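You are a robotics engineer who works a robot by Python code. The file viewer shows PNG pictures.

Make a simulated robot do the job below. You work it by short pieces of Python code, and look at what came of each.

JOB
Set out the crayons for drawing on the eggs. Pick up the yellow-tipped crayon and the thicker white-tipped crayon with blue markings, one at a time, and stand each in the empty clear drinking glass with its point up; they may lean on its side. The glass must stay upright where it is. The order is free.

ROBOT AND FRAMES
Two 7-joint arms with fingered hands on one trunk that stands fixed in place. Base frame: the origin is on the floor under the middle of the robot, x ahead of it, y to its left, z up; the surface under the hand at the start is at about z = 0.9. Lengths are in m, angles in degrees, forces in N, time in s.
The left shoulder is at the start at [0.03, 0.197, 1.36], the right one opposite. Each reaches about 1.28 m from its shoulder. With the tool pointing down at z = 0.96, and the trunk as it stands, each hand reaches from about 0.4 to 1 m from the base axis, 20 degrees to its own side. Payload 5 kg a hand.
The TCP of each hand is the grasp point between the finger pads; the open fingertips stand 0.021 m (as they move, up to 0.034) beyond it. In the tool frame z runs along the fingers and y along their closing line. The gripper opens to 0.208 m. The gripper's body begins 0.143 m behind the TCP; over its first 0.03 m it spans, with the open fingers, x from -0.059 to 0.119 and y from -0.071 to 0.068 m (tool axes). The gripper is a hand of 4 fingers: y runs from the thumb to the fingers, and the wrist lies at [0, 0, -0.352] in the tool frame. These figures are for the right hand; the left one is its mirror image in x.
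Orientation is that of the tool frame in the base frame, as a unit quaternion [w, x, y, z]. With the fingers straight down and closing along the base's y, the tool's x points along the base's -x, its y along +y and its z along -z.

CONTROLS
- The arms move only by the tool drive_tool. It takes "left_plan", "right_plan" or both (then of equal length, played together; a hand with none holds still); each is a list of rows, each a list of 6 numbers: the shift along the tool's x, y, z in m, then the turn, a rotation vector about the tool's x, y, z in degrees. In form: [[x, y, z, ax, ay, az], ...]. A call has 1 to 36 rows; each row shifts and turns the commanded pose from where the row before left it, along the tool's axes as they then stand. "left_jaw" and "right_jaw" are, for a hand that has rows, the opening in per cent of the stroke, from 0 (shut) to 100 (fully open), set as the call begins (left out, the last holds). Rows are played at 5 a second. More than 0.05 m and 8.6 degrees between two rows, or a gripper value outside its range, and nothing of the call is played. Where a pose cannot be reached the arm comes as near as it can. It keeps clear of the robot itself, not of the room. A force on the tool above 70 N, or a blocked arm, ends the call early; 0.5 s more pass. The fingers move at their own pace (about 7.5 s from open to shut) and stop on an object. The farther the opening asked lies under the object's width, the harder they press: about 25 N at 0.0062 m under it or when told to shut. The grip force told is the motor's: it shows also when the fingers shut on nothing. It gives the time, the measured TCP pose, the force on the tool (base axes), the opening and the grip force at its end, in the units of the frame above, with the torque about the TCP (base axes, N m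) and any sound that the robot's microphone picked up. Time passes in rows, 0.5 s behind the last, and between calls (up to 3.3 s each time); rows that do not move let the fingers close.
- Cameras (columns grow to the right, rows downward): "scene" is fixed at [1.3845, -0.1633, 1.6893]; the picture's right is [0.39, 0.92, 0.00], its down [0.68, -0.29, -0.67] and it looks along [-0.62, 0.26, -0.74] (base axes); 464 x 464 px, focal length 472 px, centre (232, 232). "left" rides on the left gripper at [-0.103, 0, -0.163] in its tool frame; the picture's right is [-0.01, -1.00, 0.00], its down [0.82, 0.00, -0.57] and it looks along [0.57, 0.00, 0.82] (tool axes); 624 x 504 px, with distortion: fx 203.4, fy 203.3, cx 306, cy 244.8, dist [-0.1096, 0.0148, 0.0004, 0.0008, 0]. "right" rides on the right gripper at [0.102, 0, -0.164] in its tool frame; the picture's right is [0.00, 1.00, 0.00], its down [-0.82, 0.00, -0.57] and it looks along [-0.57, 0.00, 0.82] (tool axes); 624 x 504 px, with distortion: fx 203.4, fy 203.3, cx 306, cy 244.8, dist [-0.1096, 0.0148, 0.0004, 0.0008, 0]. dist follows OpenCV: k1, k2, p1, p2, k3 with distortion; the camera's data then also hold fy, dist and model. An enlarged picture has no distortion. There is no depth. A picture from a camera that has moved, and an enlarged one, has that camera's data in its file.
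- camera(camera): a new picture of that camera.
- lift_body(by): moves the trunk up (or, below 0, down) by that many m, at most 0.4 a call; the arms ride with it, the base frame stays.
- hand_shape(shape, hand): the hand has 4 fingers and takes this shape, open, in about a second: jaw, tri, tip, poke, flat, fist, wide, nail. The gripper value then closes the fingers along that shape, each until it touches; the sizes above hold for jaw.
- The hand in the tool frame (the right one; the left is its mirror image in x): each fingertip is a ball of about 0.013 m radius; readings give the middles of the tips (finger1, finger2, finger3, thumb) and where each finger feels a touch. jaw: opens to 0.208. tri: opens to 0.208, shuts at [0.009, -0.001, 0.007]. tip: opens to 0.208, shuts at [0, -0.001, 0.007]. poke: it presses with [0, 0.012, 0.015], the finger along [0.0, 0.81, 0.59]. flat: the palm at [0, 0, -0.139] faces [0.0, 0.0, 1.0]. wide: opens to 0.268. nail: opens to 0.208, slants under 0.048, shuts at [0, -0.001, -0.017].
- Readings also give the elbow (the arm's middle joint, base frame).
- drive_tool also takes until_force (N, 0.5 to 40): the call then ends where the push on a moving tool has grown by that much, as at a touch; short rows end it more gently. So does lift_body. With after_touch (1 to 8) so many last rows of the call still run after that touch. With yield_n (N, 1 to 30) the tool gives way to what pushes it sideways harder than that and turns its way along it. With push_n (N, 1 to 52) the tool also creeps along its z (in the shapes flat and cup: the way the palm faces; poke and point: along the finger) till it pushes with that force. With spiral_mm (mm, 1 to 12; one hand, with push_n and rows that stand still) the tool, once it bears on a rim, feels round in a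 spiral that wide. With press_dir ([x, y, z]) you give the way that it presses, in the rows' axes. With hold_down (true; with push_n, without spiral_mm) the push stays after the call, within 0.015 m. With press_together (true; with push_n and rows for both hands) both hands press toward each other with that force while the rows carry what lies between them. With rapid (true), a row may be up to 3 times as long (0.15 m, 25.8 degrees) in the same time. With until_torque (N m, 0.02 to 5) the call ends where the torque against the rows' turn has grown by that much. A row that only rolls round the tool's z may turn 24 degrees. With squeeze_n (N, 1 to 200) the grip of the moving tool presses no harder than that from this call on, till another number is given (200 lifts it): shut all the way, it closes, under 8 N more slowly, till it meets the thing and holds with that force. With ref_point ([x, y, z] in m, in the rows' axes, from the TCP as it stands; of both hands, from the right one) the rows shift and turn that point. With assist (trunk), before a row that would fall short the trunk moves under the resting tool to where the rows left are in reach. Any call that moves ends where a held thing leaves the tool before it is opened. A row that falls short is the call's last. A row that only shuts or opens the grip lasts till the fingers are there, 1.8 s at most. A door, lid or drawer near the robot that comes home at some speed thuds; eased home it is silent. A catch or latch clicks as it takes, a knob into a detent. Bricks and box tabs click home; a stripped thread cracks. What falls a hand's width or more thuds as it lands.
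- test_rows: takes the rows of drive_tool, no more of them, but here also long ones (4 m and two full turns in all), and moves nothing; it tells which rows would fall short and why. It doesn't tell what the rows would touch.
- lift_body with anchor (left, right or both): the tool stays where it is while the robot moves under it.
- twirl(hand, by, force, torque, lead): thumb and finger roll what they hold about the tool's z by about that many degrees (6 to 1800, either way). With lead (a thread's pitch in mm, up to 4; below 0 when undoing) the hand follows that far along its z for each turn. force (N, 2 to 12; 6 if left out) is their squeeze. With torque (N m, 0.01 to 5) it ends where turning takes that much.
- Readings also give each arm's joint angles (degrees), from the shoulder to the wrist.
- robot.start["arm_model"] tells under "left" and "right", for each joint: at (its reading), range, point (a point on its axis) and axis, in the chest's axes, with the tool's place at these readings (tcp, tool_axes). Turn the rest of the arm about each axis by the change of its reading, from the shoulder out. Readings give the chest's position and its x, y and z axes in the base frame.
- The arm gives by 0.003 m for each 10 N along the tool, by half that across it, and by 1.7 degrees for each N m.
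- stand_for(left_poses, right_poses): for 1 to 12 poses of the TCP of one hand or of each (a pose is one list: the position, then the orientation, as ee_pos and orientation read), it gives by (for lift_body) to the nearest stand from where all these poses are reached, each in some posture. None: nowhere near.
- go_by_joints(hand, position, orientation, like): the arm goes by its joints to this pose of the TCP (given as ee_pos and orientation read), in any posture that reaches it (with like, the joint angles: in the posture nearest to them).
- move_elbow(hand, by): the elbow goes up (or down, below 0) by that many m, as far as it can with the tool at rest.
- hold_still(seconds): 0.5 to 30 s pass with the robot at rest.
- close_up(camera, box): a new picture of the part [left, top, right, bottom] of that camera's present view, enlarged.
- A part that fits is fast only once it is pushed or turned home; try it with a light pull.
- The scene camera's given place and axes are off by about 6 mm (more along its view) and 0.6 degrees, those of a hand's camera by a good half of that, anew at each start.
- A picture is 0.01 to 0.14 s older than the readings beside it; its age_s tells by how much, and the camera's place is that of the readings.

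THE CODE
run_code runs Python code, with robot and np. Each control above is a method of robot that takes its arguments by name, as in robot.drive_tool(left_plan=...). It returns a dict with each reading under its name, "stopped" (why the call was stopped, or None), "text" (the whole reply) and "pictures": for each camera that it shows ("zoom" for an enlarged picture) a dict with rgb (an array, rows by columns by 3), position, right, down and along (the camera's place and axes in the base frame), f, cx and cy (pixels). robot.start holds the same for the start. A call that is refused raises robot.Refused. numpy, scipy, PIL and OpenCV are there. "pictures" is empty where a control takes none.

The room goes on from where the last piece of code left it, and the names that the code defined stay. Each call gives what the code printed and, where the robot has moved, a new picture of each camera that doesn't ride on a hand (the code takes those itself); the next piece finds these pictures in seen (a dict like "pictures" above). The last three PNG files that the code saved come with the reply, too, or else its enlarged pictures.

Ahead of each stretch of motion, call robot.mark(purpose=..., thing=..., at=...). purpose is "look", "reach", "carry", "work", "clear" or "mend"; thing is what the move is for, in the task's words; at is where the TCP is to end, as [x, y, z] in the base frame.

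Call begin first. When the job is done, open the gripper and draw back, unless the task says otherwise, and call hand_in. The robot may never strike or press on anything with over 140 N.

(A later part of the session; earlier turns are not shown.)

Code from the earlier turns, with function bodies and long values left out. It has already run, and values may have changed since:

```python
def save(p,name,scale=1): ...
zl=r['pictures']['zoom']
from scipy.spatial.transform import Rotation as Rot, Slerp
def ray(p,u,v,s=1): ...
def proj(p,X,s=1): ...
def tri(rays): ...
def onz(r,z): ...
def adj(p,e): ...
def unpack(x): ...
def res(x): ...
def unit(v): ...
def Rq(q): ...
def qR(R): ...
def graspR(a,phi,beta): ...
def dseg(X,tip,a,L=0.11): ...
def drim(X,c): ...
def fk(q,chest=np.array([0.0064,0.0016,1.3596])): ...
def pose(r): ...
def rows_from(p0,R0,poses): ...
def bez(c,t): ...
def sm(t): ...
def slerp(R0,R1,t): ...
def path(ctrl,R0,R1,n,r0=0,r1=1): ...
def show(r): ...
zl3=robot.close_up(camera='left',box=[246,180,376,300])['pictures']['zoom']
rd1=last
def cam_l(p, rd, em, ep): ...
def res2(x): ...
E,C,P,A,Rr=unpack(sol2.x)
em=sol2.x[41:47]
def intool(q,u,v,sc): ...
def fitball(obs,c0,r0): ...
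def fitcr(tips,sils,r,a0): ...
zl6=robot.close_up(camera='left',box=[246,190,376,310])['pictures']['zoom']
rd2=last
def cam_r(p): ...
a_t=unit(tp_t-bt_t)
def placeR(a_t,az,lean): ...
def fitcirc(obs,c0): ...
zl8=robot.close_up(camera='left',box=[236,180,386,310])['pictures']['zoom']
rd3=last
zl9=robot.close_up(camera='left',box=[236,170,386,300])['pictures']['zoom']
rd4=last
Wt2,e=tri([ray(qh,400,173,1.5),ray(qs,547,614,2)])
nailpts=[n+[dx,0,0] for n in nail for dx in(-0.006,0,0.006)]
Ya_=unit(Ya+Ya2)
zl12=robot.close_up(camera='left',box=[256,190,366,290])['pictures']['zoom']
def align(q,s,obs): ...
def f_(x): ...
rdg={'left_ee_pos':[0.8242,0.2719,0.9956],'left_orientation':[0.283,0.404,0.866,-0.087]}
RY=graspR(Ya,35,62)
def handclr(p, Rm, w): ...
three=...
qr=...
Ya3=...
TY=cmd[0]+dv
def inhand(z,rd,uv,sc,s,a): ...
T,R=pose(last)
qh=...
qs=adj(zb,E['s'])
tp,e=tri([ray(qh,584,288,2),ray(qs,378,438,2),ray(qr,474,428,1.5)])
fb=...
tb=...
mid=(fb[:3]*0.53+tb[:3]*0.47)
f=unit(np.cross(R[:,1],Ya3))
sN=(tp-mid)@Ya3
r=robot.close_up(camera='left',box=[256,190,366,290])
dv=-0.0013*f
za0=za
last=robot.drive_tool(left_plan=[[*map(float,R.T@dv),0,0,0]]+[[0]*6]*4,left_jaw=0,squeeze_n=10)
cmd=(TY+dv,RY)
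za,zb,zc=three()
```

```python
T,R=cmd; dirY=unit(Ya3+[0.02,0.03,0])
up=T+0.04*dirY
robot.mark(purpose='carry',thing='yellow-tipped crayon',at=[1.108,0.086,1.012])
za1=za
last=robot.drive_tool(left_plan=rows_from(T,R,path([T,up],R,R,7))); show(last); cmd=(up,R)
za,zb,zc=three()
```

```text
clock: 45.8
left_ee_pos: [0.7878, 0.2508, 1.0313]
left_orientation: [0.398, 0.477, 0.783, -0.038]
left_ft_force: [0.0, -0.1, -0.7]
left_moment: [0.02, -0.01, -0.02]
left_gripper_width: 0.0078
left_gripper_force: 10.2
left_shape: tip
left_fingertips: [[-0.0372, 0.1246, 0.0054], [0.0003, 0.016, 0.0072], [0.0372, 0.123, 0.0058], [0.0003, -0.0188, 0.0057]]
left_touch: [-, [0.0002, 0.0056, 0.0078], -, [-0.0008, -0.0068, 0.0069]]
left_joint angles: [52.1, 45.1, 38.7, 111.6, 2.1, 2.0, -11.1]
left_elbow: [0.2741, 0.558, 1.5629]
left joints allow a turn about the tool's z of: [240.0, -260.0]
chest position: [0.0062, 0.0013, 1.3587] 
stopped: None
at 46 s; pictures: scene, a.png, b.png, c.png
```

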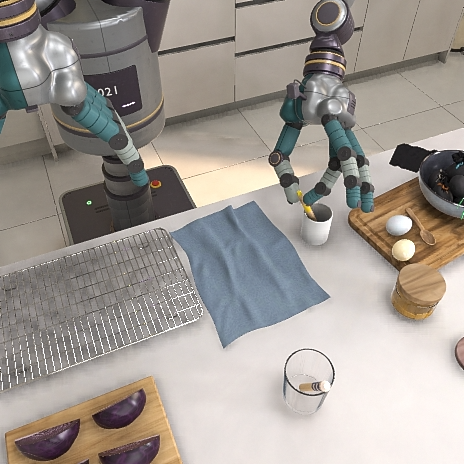

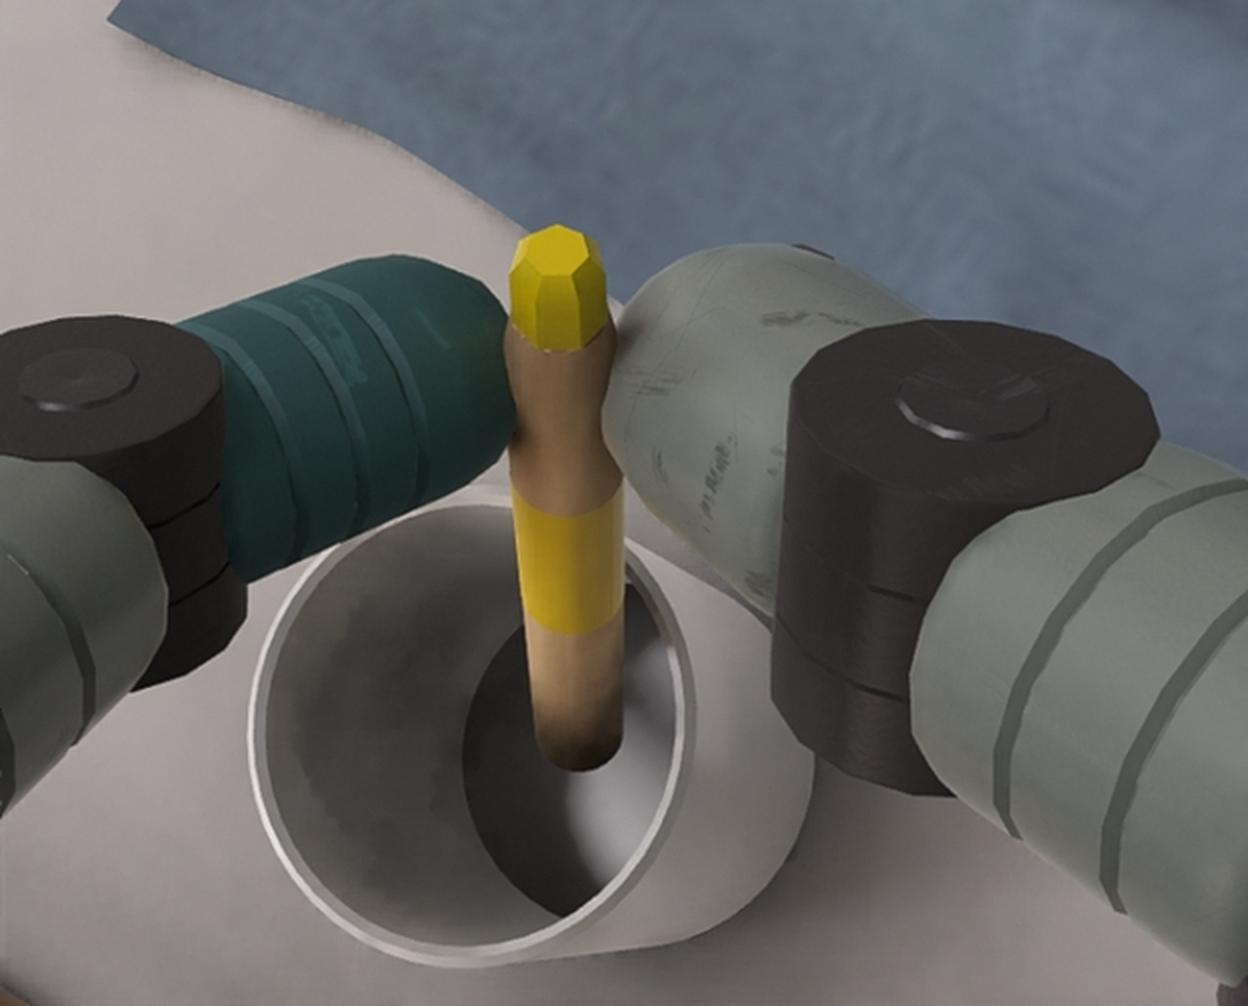

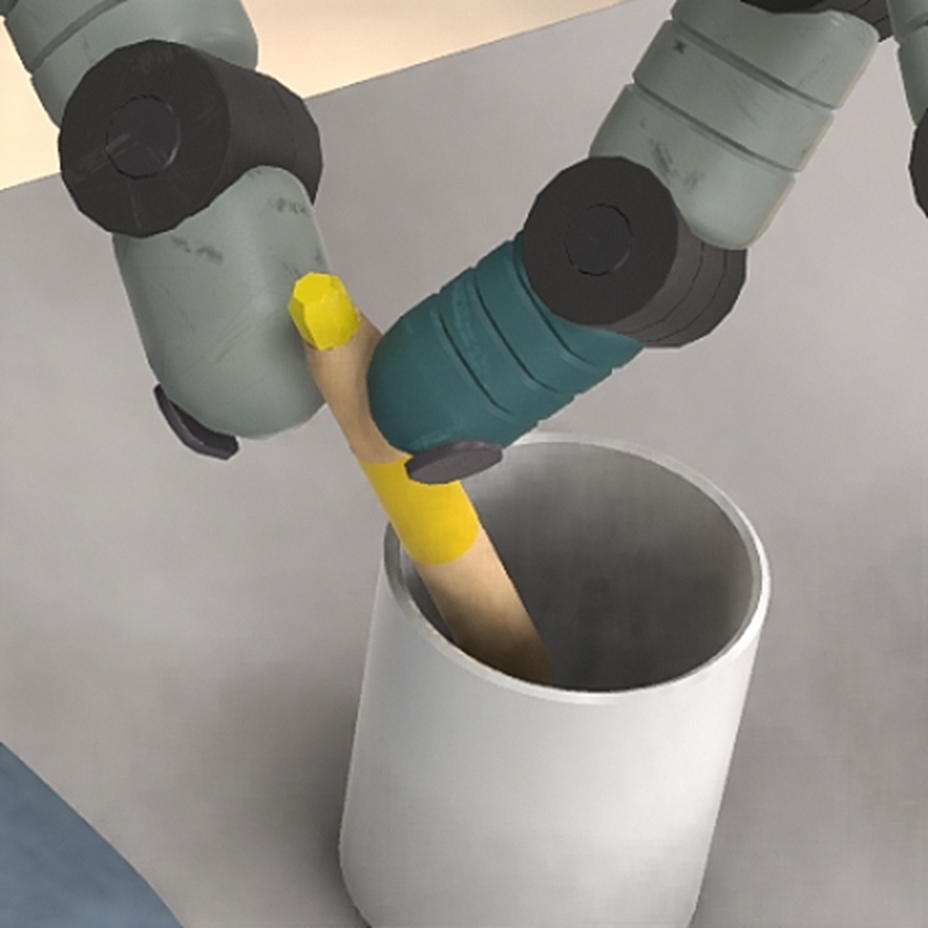

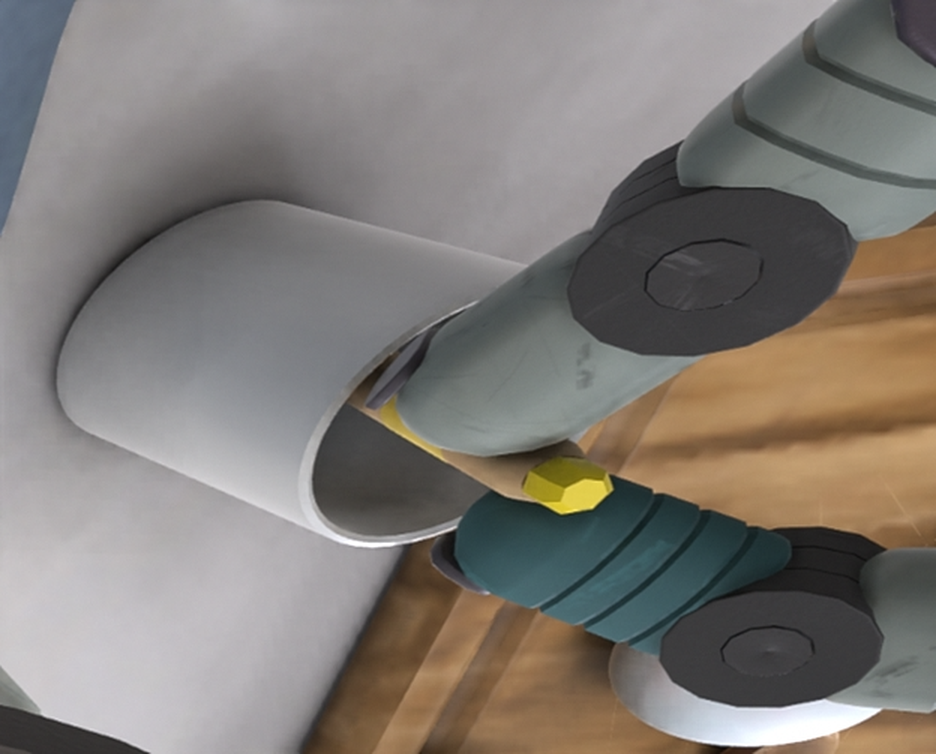

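```python
qh=align(cam_l(za,last,em,np.zeros(6)),2,[(C['cr'],[(248,730),(275,620),(335,545),(270,845),(350,935),(460,968),(570,935),(655,845),(695,720),(675,605),(635,548)])])
qs=adj(zb,E['s'])
tp,a,e1,e2=fitcr([(qh,2,(557,251)),(qs,2,(316,289)),(qr,1.5,(584,492))],[(qh,2,[(513,500),(523,610),(533,720),(624,490),(624,600),(623,720)]),(qs,2,[(357,458),(405,545),(450,632),(462,485),(510,580),(548,655)]),(qr,1.5,[(352,407),(420,448),(500,491)])],0.0062,Ya3); print(tp,a,e1,e2)
o,d=ray(qh,578,729,2); Ly=np.linalg.lstsq(np.c_[d,a],tp-o,rcond=None)[0][1]; print('len',Ly)
T,R=pose(last); T=(T+cmd[0])/2
tp_t=R.T@(tp-T); a_t=R.T@a; bt_t=tp_t-0.1115*a_t; print(tp_t,bt_t,a_t)
GR=np.array([1.1155,0.0843,0.9935,0.0398]); Gc=np.array([1.1155,0.0843,0.9135])
Wa=unit(Wt2-np.array([1.109,0.0845,0.9165]))
def handpts(w):
    k=(0.0307-w)/2; sp=[]
    for t in np.linspace(0,1,6):
        sp.append(((1-t)*np.array([0,-0.0312+k,0.0058])+t*np.array([0,-0.0447+0.8*k,-0.0205]),0.0155))
        sp.append(((1-t)*np.array([0,0.0277-k,0.0085])+t*np.array([0,0.052-0.8*k,-0.017]),0.013))
    for an in np.linspace(0,6.28,16):
        sp.append((np.array([0.018,-0.0447+0.8*k+0.0165*np.cos(an),-0.0205+0.0165*np.sin(an)]),0))
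        sp.append((np.array([0.015,0.052-0.8*k+0.0135*np.cos(an),-0.017+0.0135*np.sin(an)]),0))
    for n in nailpts: sp.append((n+[0,k,0],0.001))
    for dy in(-0.007,0,0.007):
        for dx in (-0.005,0.005): sp.append((np.array([dx,0.031-k+dy,0.0215-0.3*dy]),0.0015))
    return np.array([s[0] for s in sp]),np.array([s[1] for s in sp])
HP=[handpts(0.009),handpts(0.020)]
def evalp(az,lean,bx,by,dz=0):
    RP,h,aP=placeR(a_t,az,lean); B=Gc+[bx,by,0.0013+dz]; TP=B-RP@bt_t; o=[]
    for c,r in HP:
        X=TP+c@RP.T; o.append((np.hypot(np.hypot(X[:,0]-GR[0],X[:,1]-GR[1])-0.039,X[:,2]-GR[2]+0.001)-0.001-r).min())
    o.append(min(dseg(x,Wt2,Wa)-rr-0.007 for x,rr in zip(X,r)))
    o.append(min(dseg(B+aP*t,Wt2,Wa,0.113) for t in np.linspace(0,0.11,12))-0.0132)
    o.append(0.0327-0.0062-np.hypot(bx,by))
    return np.array(o),TP,RP,np.linalg.norm(TP-0.352*RP[:,2]-[0.03,0.197,1.36])
for az in(-10,-25,-35,-45):
  for lean in (9,12):
    best=max(((min(evalp(az,lean,bx,by)[0]),bx,by) for bx in np.arange(-0.026,0.004,0.002) for by in np.arange(-0.02,0.021,0.002)))
    o,TP,RP,w=evalp(az,lean,*best[1:]); print(az,lean,np.array(best),o,TP,round(w,3))
```

```text
align [0.0007 0.0009 0.0007] 0.0008268268518381236
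[0.7916 0.2372 1.0445] [-0.0459 -0.4259  0.9036] 0.0006 0.000522225897821256
len 0.11027085460924285
[-0.0185  0.0004 -0.0005] [ 0.0808 -0.0021  0.0503] [-0.8903  0.0226 -0.4549]
-10 9 [ 0.0019 -0.02    0.006 ] [0.0039 0.0019 0.0167 0.0021 0.0056] [1.1023 0.0891 1.0097] 0.807
-10 12 [ 0.0017 -0.022   0.006 ] [0.0041 0.0017 0.0142 0.0033 0.0037] [1.1052 0.0882 1.0092] 0.818
-25 9 [ 0.0019 -0.018   0.01  ] [0.0041 0.0019 0.0105 0.0023 0.0059] [1.1038 0.0914 1.0097] 0.827
-25 12 [ 0.0016 -0.018   0.01  ] [0.0043 0.0016 0.0062 0.0018 0.0059] [1.1083 0.0893 1.0092] 0.839
-35 9 [ 0.002 -0.016  0.014] [0.004  0.002  0.0075 0.0036 0.0052] [1.1052 0.0943 1.0097] 0.854
-35 12 [ 0.0014 -0.016   0.014 ] [0.0043 0.0014 0.003  0.0031 0.0052] [1.1093 0.0915 1.0092] 0.864
-45 9 [ 0.0018 -0.014   0.016 ] [0.0042 0.0018 0.004  0.0041 0.0052] [1.1064 0.0954 1.0097] 0.89
-45 12 [ 0.0013 -0.016   0.018 ] [0.0042 0.0013 0.002  0.0062 0.0024] [1.1079 0.0939 1.0092] 0.896
at 46 s; pictures: none, as the robot has not moved
```

```python
def placeR2(a_t,az,laz,lean):
    h=np.array([np.cos(np.radians(laz)),np.sin(np.radians(laz)),0]); a=h*np.sin(np.radians(lean))+np.array([0,0,1.])*np.cos(np.radians(lean))
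    y=graspR(a,90+az,0)[:,1]; yt=unit(np.array([0,1.,0])-a_t*a_t[1])
    return np.c_[np.cross(y,a),y,a]@np.c_[np.cross(yt,a_t),yt,a_t].T,h,a
def dsegs(X,tip,a,L=0.113):
    t=np.clip((tip-X)@a,0,L); return np.linalg.norm(X-(tip-t[:,None]*a),axis=1)
tt=np.linspace(0,0.11,23)[:,None]
def evalp2(RP,h,aP,bx,by,dz=0):
    B=Gc+[bx,by,0.0013+dz]; TP=B-RP@bt_t; o=[]
    for c,r in HP:
        X=TP+c@RP.T; o.append((np.hypot(np.hypot(X[:,0]-GR[0],X[:,1]-GR[1])-0.039,X[:,2]-GR[2]+0.001)-0.001-r).min())
    o.append((dsegs(X,Wt2,Wa)-r-0.007).min())
    o.append(dsegs(B+aP*tt,Wt2,Wa).min()-0.0132)
    o.append(0.0327-0.0062-np.hypot(bx,by))
    b=np.array([bx,by,0]); k=-b@h+np.sqrt(max(0,(b@h)**2+0.031**2-b@b)); af=unit(h*k+[0,0,0.078])
    o.append(dsegs(B+af*tt,Wt2,Wa).min()-0.0132+0.001)
    return np.array(o),TP
for az in(-25,-10,5):
  for dl in (-70,-50,-30,30,50,70):
    pr=placeR2(a_t,az,az+dl,10)
    best=max(((min(evalp2(*pr,bx,by)[0]),bx,by) for bx in np.arange(-0.026,0.004,0.001) for by in np.arange(-0.02,0.021,0.001)))
    o,TP=evalp2(*pr,*best[1:]); print(az,az+dl,np.array(best),o,TP,round(np.linalg.norm(TP-0.352*pr[0][:,2]-[0.03,0.197,1.36]),3))
```

```text
-25 -95 [ 0.0041 -0.01   -0.02  ] [0.0042 0.0088 0.0137 0.0076 0.0041 0.0086] [1.0968 0.0512 1.0087] 0.799
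-25 -75 [ 0.0032 -0.012  -0.02  ] [0.0032 0.0076 0.0105 0.0081 0.0032 0.0091] [1.1005 0.0516 1.0091] 0.809
-25 -55 [ 0.0015 -0.015  -0.02  ] [0.0015 0.0057 0.0076 0.0091 0.0015 0.0101] [1.1027 0.054  1.0094] 0.819
-25 5 [-0.0011 -0.026   0.008 ] [ 0.0012 -0.0006  0.0169  0.0076 -0.0007 -0.0011] [1.0988 0.0972 1.0094] 0.829
-25 25 [ 0.0001 -0.026  -0.004 ] [0.0017 0.0001 0.0134 0.0065 0.0002 0.0001] [1.0973 0.0907 1.0091] 0.827
-25 45 [0.0013 0.003  0.02  ] [0.0013 0.0055 0.008  0.0086 0.0063 0.0095] [1.123  0.1194 1.0087] 0.85
-10 -80 [ 0.0037 -0.011  -0.02  ] [0.0037 0.0082 0.0164 0.0078 0.0037 0.0088] [1.0995 0.0494 1.0087] 0.795
-10 -60 [ 0.0021 -0.014  -0.02  ] [0.0021 0.0065 0.0133 0.0088 0.0021 0.0098] [1.1019 0.0513 1.0091] 0.803
-10 -40 [-0.0001 -0.017  -0.02  ] [-0.0001  0.0039  0.0109  0.01    0.0003  0.011 ] [1.1033 0.055  1.0094] 0.81
-10 20 [-0.    -0.026 -0.001] [ 0.0023 -0.      0.0199  0.0062  0.0005  0.    ] [1.0972 0.0904 1.0094] 0.803
-10 40 [0.0004 0.001  0.02  ] [0.0004 0.0044 0.0012 0.008  0.0065 0.009 ] [1.1213 0.1164 1.0091] 0.821
-10 60 [0.0021 0.003  0.02  ] [0.0021 0.0064 0.0038 0.0087 0.0063 0.0095] [1.1189 0.12   1.0087] 0.814
5 -65 [ 0.0024  0.003  -0.02  ] [0.0024 0.0068 0.0064 0.0091 0.0063 0.0101] [1.1175 0.0486 1.0087] 0.834
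5 -45 [ 0.0009  0.002  -0.02  ] [0.0009 0.005  0.0015 0.0087 0.0064 0.0097] [1.1212 0.0518 1.0091] 0.841
5 -25 [-0.0016 -0.001  -0.02  ] [-0.0016  0.002  -0.0009  0.0078  0.0065  0.0088] [1.1216 0.0565 1.0094] 0.843
5 35 [ 0.0002 -0.024  -0.008 ] [0.0024 0.0002 0.0236 0.0059 0.0012 0.0002] [1.0971 0.0852 1.0094] 0.804
5 55 [ 0.0011 -0.015   0.02  ] [0.0011 0.0052 0.0124 0.0087 0.0015 0.0097] [1.102  0.1172 1.0091] 0.798
5 75 [ 0.0028 -0.012   0.02  ] [0.0028 0.0072 0.0153 0.0077 0.0032 0.0087] [1.0998 0.1196 1.0087] 0.789
at 46 s; pictures: none, as the robot has not moved
```

```python
out=[]
for az in(-35,-25,-15,-5,5):
  for dl in (-30,-20,20,30):
    pr=placeR2(a_t,az,az+dl,10)
    cand=[(bx,by) for bx in np.arange(-0.025,-0.008,0.001) for by in np.arange(-0.02,0.021,0.001) if np.linalg.norm(np.array([bx,by])+0.08*pr[2][:2])<0.02]
    best=max((min(evalp2(*pr,bx,by,0.0015)[0]+[0,0,0,0,0,0.002]),bx,by) for bx,by in cand)
    o,TP=evalp2(*pr,*best[1:],0.0015); print(az,az+dl,np.array(best),o,TP,round(np.linalg.norm(TP-0.352*pr[0][:,2]-[0.03,0.197,1.36]),3))
```

```text
-35 -65 [-0.0003 -0.013   0.02  ] [ 0.0028  0.      0.0097  0.0071  0.0026 -0.0023] [1.1029 0.0938 1.0109] 0.84
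-35 -55 [ 0.0002 -0.017   0.019 ] [ 0.0027  0.0002  0.0109  0.008   0.001  -0.0017] [1.1014 0.0943 1.011 ] 0.843
-35 -15 [ 0.0004 -0.02   -0.002 ] [ 0.0027  0.0004  0.0029  0.0007  0.0064 -0.0014] [1.105  0.0826 1.011 ] 0.861
-35 -5 [ 0.0004 -0.02   -0.009 ] [0.0017 0.0004 0.0008 0.0033 0.0046 0.0011] [1.1055 0.0785 1.0109] 0.864
-25 -55 [ 0.0001 -0.017   0.019 ] [ 0.0028  0.0001  0.0147  0.008   0.001  -0.0017] [1.1007 0.093  1.0109] 0.816
-25 -45 [ 0.0002 -0.02    0.016 ] [ 0.0028  0.0004  0.0143  0.0074  0.0009 -0.0018] [1.1    0.0919 1.011 ] 0.819
-25 -5 [ 0.0001 -0.02   -0.006 ] [ 0.0023  0.0001  0.0044  0.0018  0.0056 -0.0019] [1.1048 0.0803 1.011 ] 0.834
-25 5 [ 0.0003 -0.017  -0.014 ] [ 0.0007  0.0003  0.001   0.0046  0.0045 -0.0011] [1.1078 0.0752 1.0109] 0.837
-15 -45 [ 0.0002 -0.02    0.016 ] [ 0.0028  0.0002  0.0184  0.0074  0.0009 -0.0018] [1.0995 0.0906 1.0109] 0.803
-15 -35 [ 0.0001 -0.023   0.013 ] [ 0.0028  0.0004  0.0185  0.0075  0.0001 -0.0019] [1.0984 0.0898 1.011 ] 0.805
-15 5 [ 0.0003 -0.019   0.009 ] [ 0.0011  0.0003  0.0184  0.0023  0.0055 -0.0007] [1.1053 0.0968 1.011 ] 0.816
-15 15 [ 0.0011 -0.025   0.001 ] [ 0.0039  0.0016  0.0179  0.0054  0.0015 -0.0009] [1.0988 0.0917 1.0109] 0.81
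-5 -35 [ 0.0001 -0.023   0.013 ] [ 0.0029  0.0003  0.0227  0.0075  0.0001 -0.0019] [1.0981 0.0884 1.0109] 0.802
-5 -25 [-0.    -0.025  0.008] [ 0.0024 -0.      0.0213  0.0068  0.0003 -0.0019] [1.0976 0.0859 1.011 ] 0.803
-5 15 [ 0.0003 -0.024   0.001 ] [ 0.0041  0.0003  0.0214  0.0044  0.0025 -0.0013] [1.0996 0.0903 1.011 ] 0.804
-5 25 [ 0.0015 -0.024  -0.003 ] [0.0039 0.0015 0.0208 0.0046 0.0023 0.0001] [1.0986 0.089  1.0109] 0.801
5 -25 [-0.    -0.025  0.008] [ 0.0026 -0.      0.0252  0.0068  0.0003 -0.0019] [1.0976 0.0845 1.0109] 0.814
5 -15 [-0.0006 -0.025   0.002 ] [ 0.002  -0.0006  0.0226  0.0054  0.0014 -0.0023] [1.0986 0.0813 1.011 ] 0.816
5 25 [ 0.001 -0.025 -0.005] [ 0.0045  0.0016  0.0244  0.006   0.001  -0.0007] [1.0976 0.0856 1.011 ] 0.807
5 35 [ 0.0018 -0.023  -0.008 ] [0.004  0.0018 0.0233 0.0052 0.0021 0.    ] [1.0981 0.0852 1.0109] 0.805
at 46 s; pictures: none, as the robot has not moved
```

```python
pr=placeR2(a_t,3,35,10); RP,h,aP=pr
o,TP=evalp2(*pr,-0.0215,-0.009,0.001); print(o,TP)
preP=TP+np.array([0.008,0.004,0.10])
T,R=cmd
ps=path([T,T+0.11*dirY,T+[0.03,-0.05,0.11],(T+preP)/2+[0.06,-0.03,0.05],preP],R,RP,30,0.25,1.0)
cl=[(min(drim(p+Rm@(bt_t+a_t*t),C['cr']) for t in np.linspace(0,0.06,13))-0.0072,drim(p+Rm@bt_t,GR)-0.0072,(p+Rm@bt_t)[2]) for p,Rm in ps]; print(np.array(cl).T)
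rows=rows_from(T,R,ps); print(np.abs(rows).max(0))
t=robot.test_rows(left_plan=rows+rows_from(preP,RP,[(TP,RP)]))['text']; print(t)
if t.startswith('every row') and min(c[0] for c in cl)>=cl[0][0]-0.0003 and min(c[1] for c in cl)>0.012:
    robot.mark(purpose='carry',thing='yellow-tipped crayon',at=[float(v) for v in TP])
    last=robot.drive_tool(left_plan=rows); show(last); cmd=(preP,RP); p,R=pose(last); print(p-preP,np.degrees(Rot.from_matrix(R@RP.T).as_rotvec()))
    def threeg():
        a=robot.close_up(camera='left',box=[241,175,381,305])['pictures']['zoom']; save(a,'a.png',2)
        b=robot.close_up(camera='scene',box=[250,300,380,430])['pictures']['zoom']; save(b,'b.png',2)
        c=robot.close_up(camera='right',box=[365,255,445,330])['pictures']['zoom']; save(c,'c.png',1.5)
        return a,b,c
    za,zb,zc=threeg()
```

```text
[ 0.0039  0.0021  0.0206  0.0043  0.0032 -0.0017] [1.0996 0.0844 1.0104]
[[0.0024 0.0026 0.0027 0.0031 0.0036 0.0041 0.0102 0.0189 0.028  0.037
  0.0461 0.0555 0.0659 0.0781 0.0924 0.1092 0.1282 0.149  0.1712 0.1941
  0.2167 0.2386 0.2591 0.2776 0.2937 0.3072 0.3179 0.3257 0.3304 0.3321]
 [0.3335 0.3323 0.3305 0.3281 0.3252 0.3218 0.3177 0.3127 0.3066 0.299
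  0.2897 0.2781 0.2643 0.2479 0.2292 0.2083 0.1856 0.1617 0.1371 0.1125
  0.0888 0.0666 0.0468 0.0308 0.0203 0.0173 0.0197 0.023  0.0252 0.0259]
 [0.9456 0.9493 0.9551 0.9626 0.9712 0.9805 0.9901 0.9994 1.0079 1.0155
  1.0219 1.0269 1.0306 1.0331 1.0343 1.0345 1.0338 1.0324 1.0306 1.0285
  1.0263 1.0242 1.0222 1.0205 1.019  1.0178 1.0169 1.0163 1.0159 1.0158]]
[0.0136 0.0074 0.0206 2.0125 0.1254 3.5487]
every row is in reach
left fingertips at the last pose, as now bent (base frame): [[1.12, 0.211, 1.029], [1.105, 0.1, 1.005], [1.077, 0.204, 0.969], [1.105, 0.065, 1.009]]
clock: 52.7
left_ee_pos: [1.1069, 0.0876, 1.1104]
left_orientation: [0.46, -0.035, 0.887, -0.02]
left_ft_force: [-0.2, -0.4, -0.7]
left_moment: [0.0, -0.08, -0.02]
left_gripper_width: 0.0077
left_gripper_force: 10.3
left_shape: tip
left_fingertips: [[-0.0372, 0.1246, 0.0054], [0.0003, 0.016, 0.0072], [0.0372, 0.123, 0.0058], [0.0003, -0.0188, 0.0057]]
left_touch: [-, [0.0004, 0.0065, 0.008], -, [-0.001, -0.0071, 0.0075]]
left_joint angles: [1.4, 61.3, 13.5, 73.0, 60.7, -25.1, 12.3]
left_elbow: [0.4708, 0.2648, 1.5402]
left joints allow a turn about the tool's z of: [360.0, -230.0]
chest position: [0.006, -0.002, 1.3575] 
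stopped: None
[-0.0007 -0.0008  0.    ] [ 0.1892 -0.2454 -0.2816]
at 53 s; pictures: scene, a.png, b.png, c.png
```

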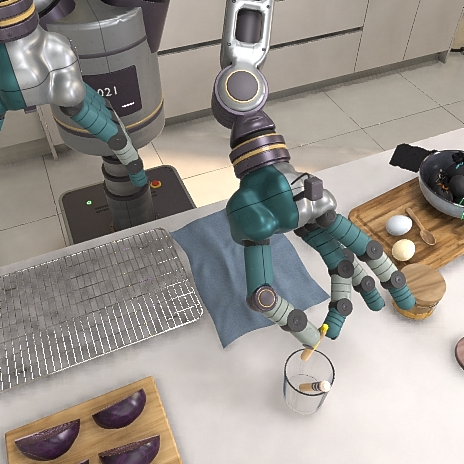

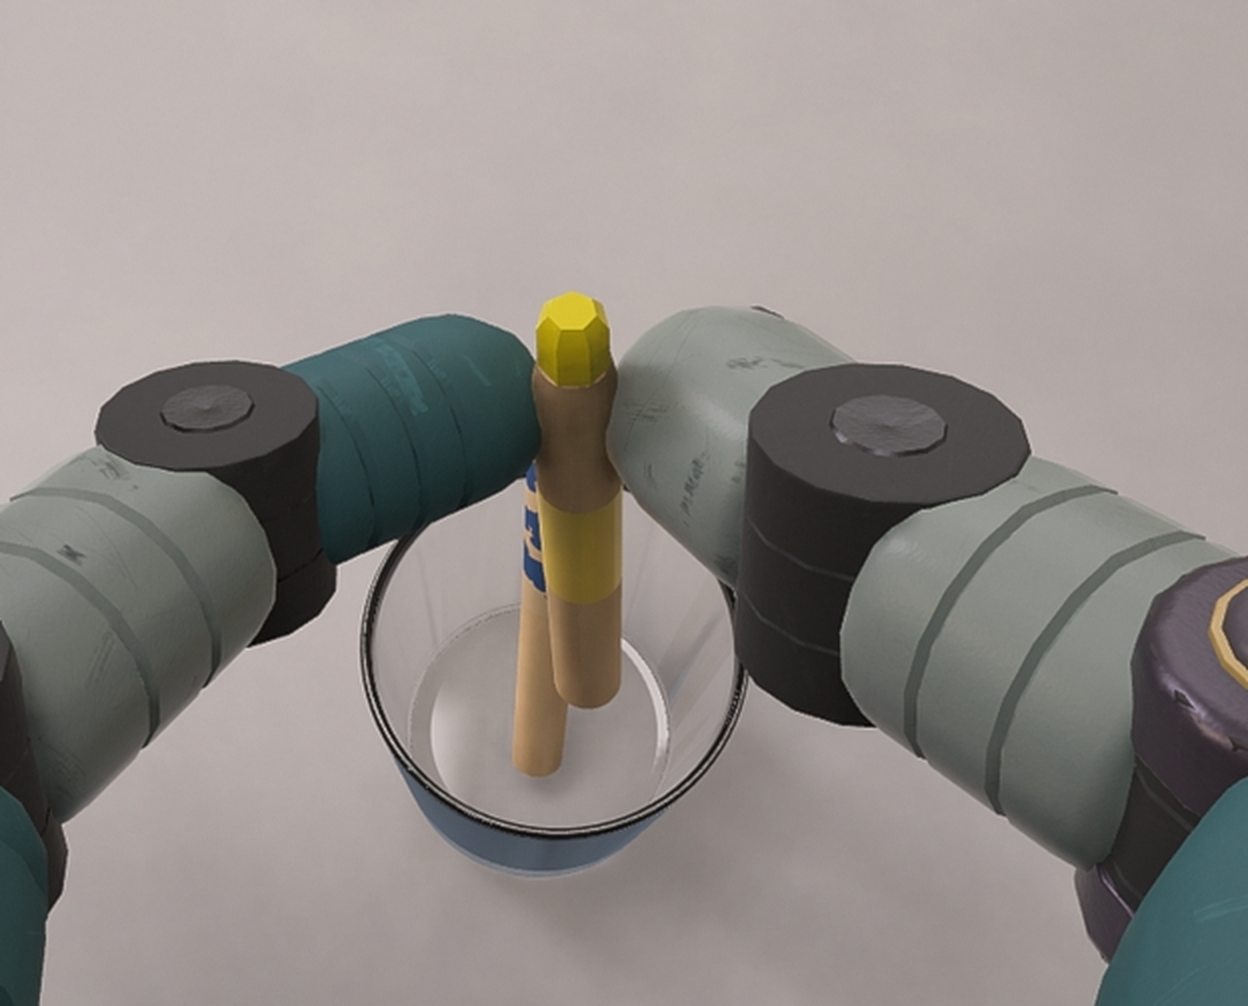

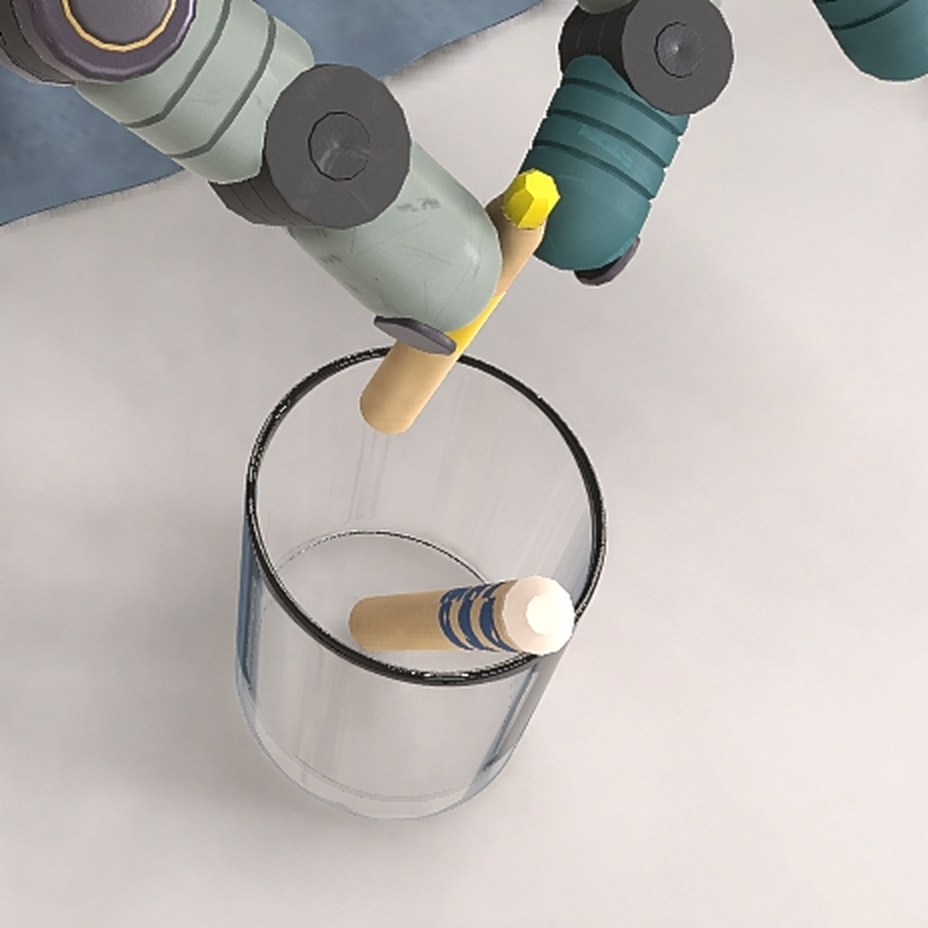

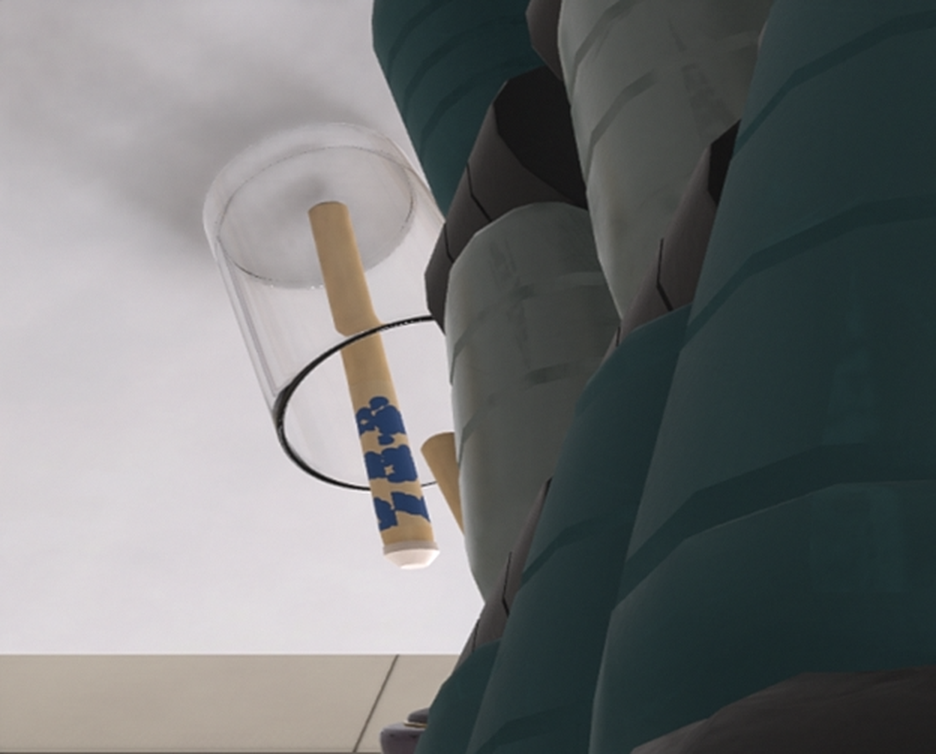

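```python
GRo=np.array([1.1156,0.0843,0.9936,0.0395]); GFo=np.array([1.1155,0.0842,0.9135,0.0327])
qh=align(cam_l(za,last,em,np.zeros(6)),2,[(GRo,[(359,650),(372,580),(395,542),(375,725),(420,790),(490,830),(560,840),(640,820),(710,765),(746,690)]),(GFo,[(410,730),(430,660),(490,610),(670,730),(645,655)])])
qs=adj(zb,E['s'])
qr=align(cam_r(zc),1.5,[(GRo,[(273,420),(292,380),(345,342),(420,316),(297,465),(360,490)]),(GFo,[(217,225),(235,265),(300,288),(385,260),(414,205),(390,160),(330,147),(260,170)])])
bt,e=tri([ray(qh,587,681,2),ray(qs,387,408,2),ray(qr,444,444,1.5)]); print(bt,e)
tp,e=tri([ray(qh,572,311,2),ray(qs,538,186,2)]); print(tp,e,np.linalg.norm(tp-bt),unit(tp-bt),aP)
print('expected',preP+RP@bt_t,preP+RP@tp_t)
wb,e=tri([ray(qh,537,755,2),ray(qs,371,625,2),ray(qr,327,213,1.5)]); wt,e=tri([ray(qs,547,614,2),ray(qr,413,565,1.5)]); print(wb,wt)
```

```text
align [-0.001   0.0012 -0.0008] 0.0011383203229546682
align [ 0.0007 -0.0017  0.0003] 0.0016927237771059978
[1.1009 0.0796 1.0194] [array([0.0003, 0.    , 0.0001]), array([-0.0003,  0.0003,  0.0002]), array([-0.    , -0.0003, -0.0003])]
[1.1165 0.0899 1.1274] [array([-0.0002, -0.0003, -0.0001]), array([0.0002, 0.0003, 0.0001])] 0.10958188443539411 [0.1419 0.094  0.9854] [0.1422 0.0996 0.9848]
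expected [1.102  0.0793 1.0158] [1.1179 0.0904 1.1256]
[1.108  0.0845 0.9184] [1.1557 0.086  1.0207]
at 53 s; pictures: none, as the robot has not moved
```

```python
T,R=cmd
steps=[0.003]+[0.0049]*18+[0.004,0.003,0.002,0.0013,0.001]
zs=np.cumsum(steps); off=np.array([-0.0072,-0.004,0]); print(zs[-1])
ps=[(T+off*min(1,z/0.09)-[0,0,z],R) for z in zs]
robot.mark(purpose='carry',thing='yellow-tipped crayon',at=[float(v) for v in ps[-1][0]])
last=robot.drive_tool(left_plan=rows_from(T,R,ps),until_force=2); show(last); print(ps[-1][0]); cmd=ps[-1]
za,zb,zc=threeg()
```

```text
0.10250000000000002
clock: 58.1
left_ee_pos: [1.1002, 0.0839, 1.0103]
left_orientation: [0.46, -0.034, 0.887, -0.021]
left_ft_force: [0.2, 0.7, 0.0]
left_moment: [-0.06, 0.06, -0.02]
left_gripper_width: 0.0077
left_gripper_force: 9.6
left_shape: tip
left_fingertips: [[-0.0372, 0.1246, 0.0054], [0.0003, 0.016, 0.0072], [0.0372, 0.123, 0.0058], [0.0003, -0.0188, 0.0057]]
left_touch: [-, [0.0003, 0.006, 0.0086], -, [-0.0006, -0.0068, 0.0065]]
left_joint angles: [5.0, 69.3, 15.9, 71.7, 45.5, -28.0, 23.3]
left_elbow: [0.4938, 0.2679, 1.4721]
left joints allow a turn about the tool's z of: [360.0, -220.0]
chest position: [0.006, -0.0019, 1.3576] 
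stopped: None
[1.1004 0.0844 1.0079]
at 58 s; pictures: scene, a.png, b.png, c.png
```

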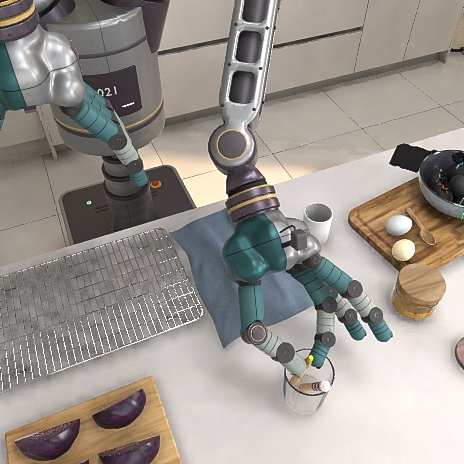

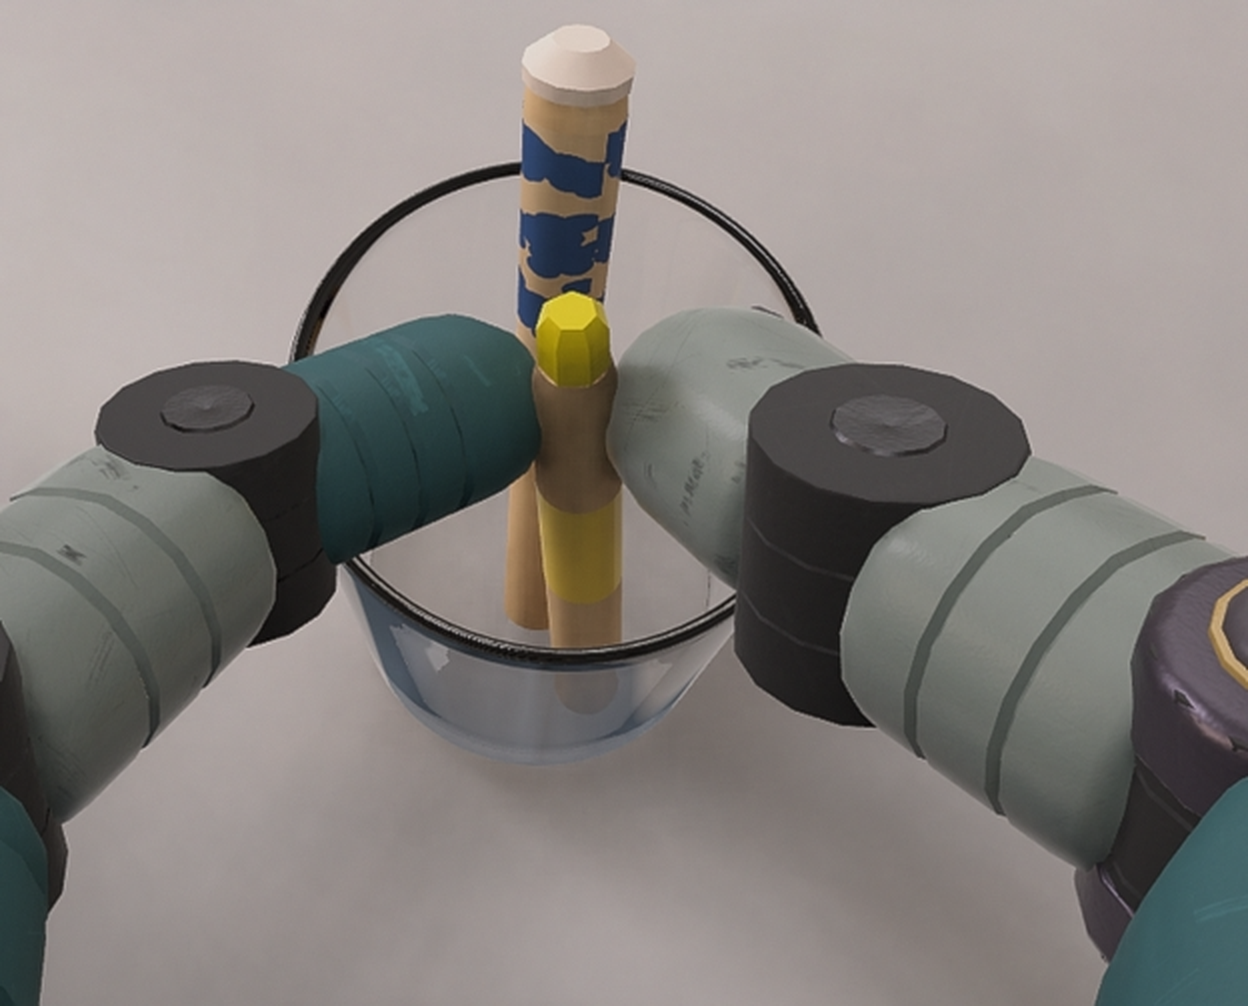

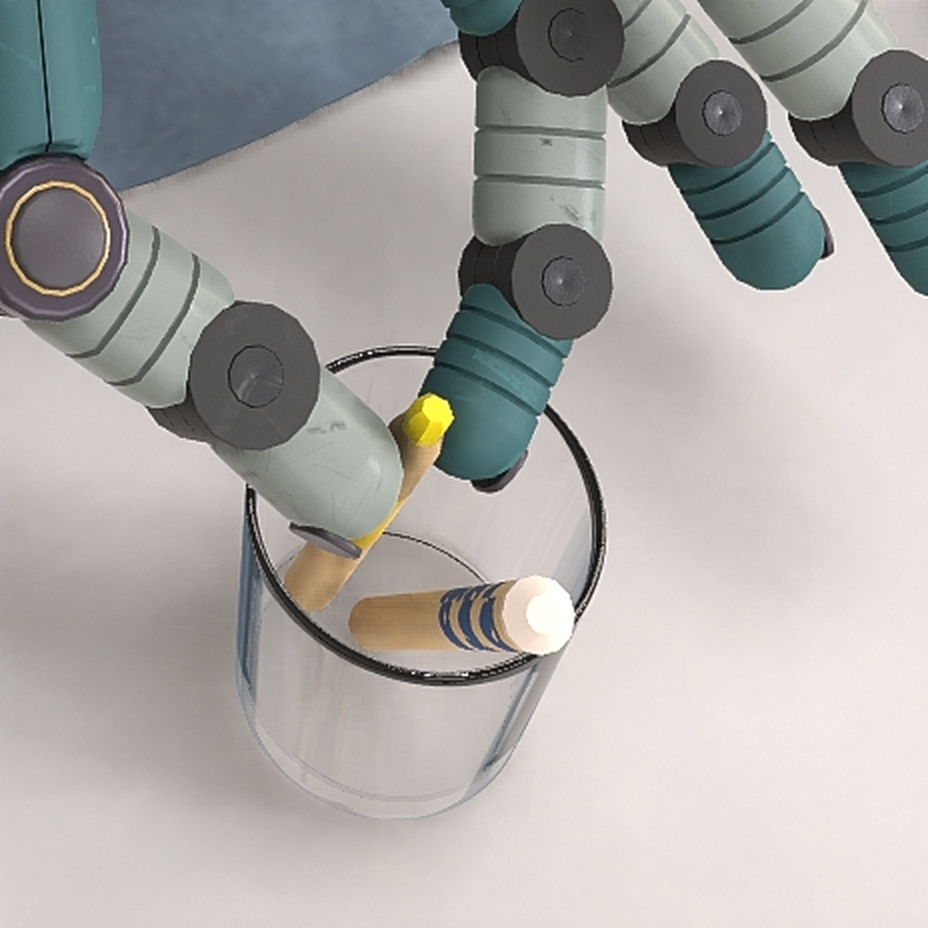

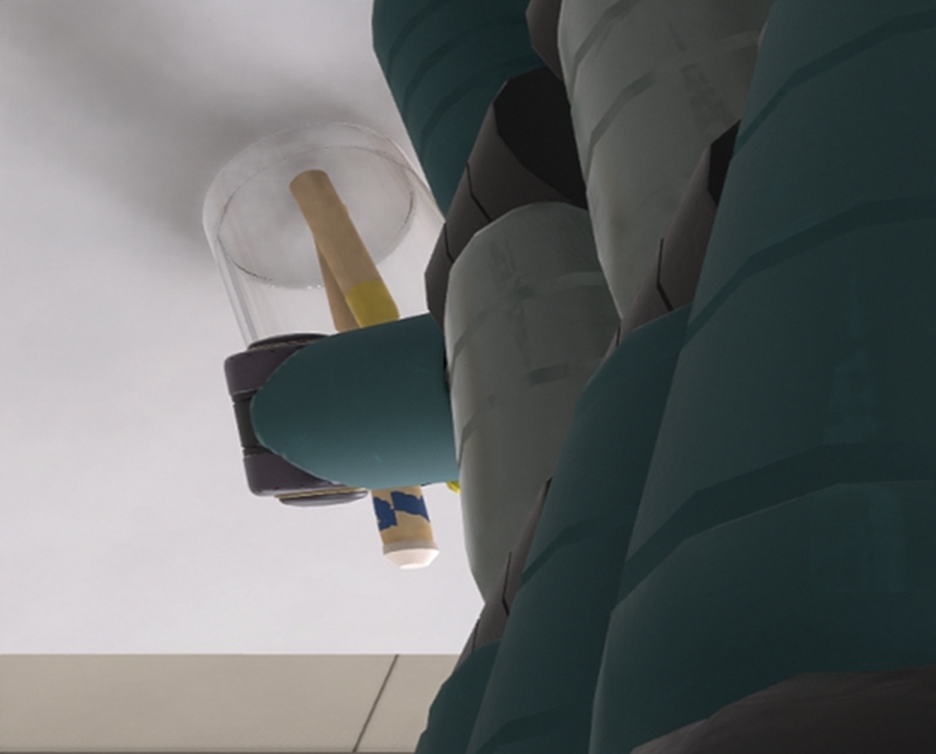

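```python
qh=align(cam_l(za,last,em,np.zeros(6)),2,[(GRo,[(290,358),(330,265),(410,196),(510,162),(640,169),(740,222),(815,325),(350,575),(440,640),(560,668),(660,652),(730,612)])])
qs=adj(zb,E['s'])
bt,e=tri([ray(qh,587,681,2),ray(qs,309,587,2),ray(qr,309,181,1.5)]); print(bt,e)
tp,e=tri([ray(qh,572,311,2),ray(qs,435,409,2)]); print(tp,e,np.linalg.norm(tp-bt))
T,R=pose(last); Te=(tp-R@tp_t+bt-R@bt_t)/2; print(Te)
for w in(0.008,0.016,0.020):
    c,r=handpts(w); X=Te+c@R.T; d=np.hypot(np.hypot(X[:,0]-GR[0],X[:,1]-GR[1])-0.039,X[:,2]-GR[2]+0.001)-0.001-r
    print(w,'thumb',d[c[:,1]<0].min(),'finger',d[c[:,1]>0].min())
```

```text
align [-0.0005  0.0012 -0.    ] 0.0006026901291678738
[1.0939 0.0748 0.9187] [array([-0.0006,  0.0005, -0.0002]), array([ 0.0002, -0.0005, -0.0002]), array([ 0.0004, -0.    ,  0.0004])]
[1.1096 0.085  1.0293] [array([-0.    , -0.0001, -0.    ]), array([0.    , 0.0001, 0.    ])] 0.1122692084669977
[1.0993 0.0834 1.0137]
0.008 thumb 0.008307584850558495 finger 0.007450987963207914
0.016 thumb 0.006458267279985448 finger 0.006383652007859996
0.02 thumb 0.005669125393601666 finger 0.0054417352645726395
at 58 s; pictures: none, as the robot has not moved
```

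```python
T,R=cmd
ps=[(T-[0,0,z],R) for z in (0.0012,0.0022,0.003,0.0036)]
robot.mark(purpose='carry',thing='yellow-tipped crayon',at=[float(v) for v in ps[-1][0]])
last=robot.drive_tool(left_plan=rows_from(T,R,ps),until_force=1.5); show(last); cmd=ps[-1]
za,zb,zc=threeg()
```

```text
clock: 59.8
left_ee_pos: [1.1002, 0.0822, 1.007]
left_orientation: [0.46, -0.034, 0.887, -0.021]
left_ft_force: [-0.2, -0.3, 1.0]
left_moment: [-0.01, 0.02, 0.03]
left_gripper_width: 0.0077
left_gripper_force: 10.1
left_shape: tip
left_fingertips: [[-0.0372, 0.1246, 0.0054], [0.0003, 0.016, 0.0072], [0.0372, 0.123, 0.0058], [0.0003, -0.0188, 0.0057]]
left_touch: [-, [-0.0002, 0.0061, 0.0082], -, [-0.0006, -0.0068, 0.0073]]
left_joint angles: [5.0, 69.7, 15.9, 71.4, 45.3, -27.9, 23.4]
left_elbow: [0.4892, 0.2684, 1.4704]
left joints allow a turn about the tool's z of: [360.0, -220.0]
chest position: [0.006, -0.0019, 1.3575]
stopped in row 4 (left hand): the force on the tool changed by as much as was asked; the commanded pose now lies on the row's line, as far along as the tool got 
stopped: stopped in row 4 (left hand): the force on the tool changed by as much as was asked; the commanded pose now lies on the row's line, as far along as the tool got
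at 60 s; pictures: scene, a.png, b.png, c.png
```

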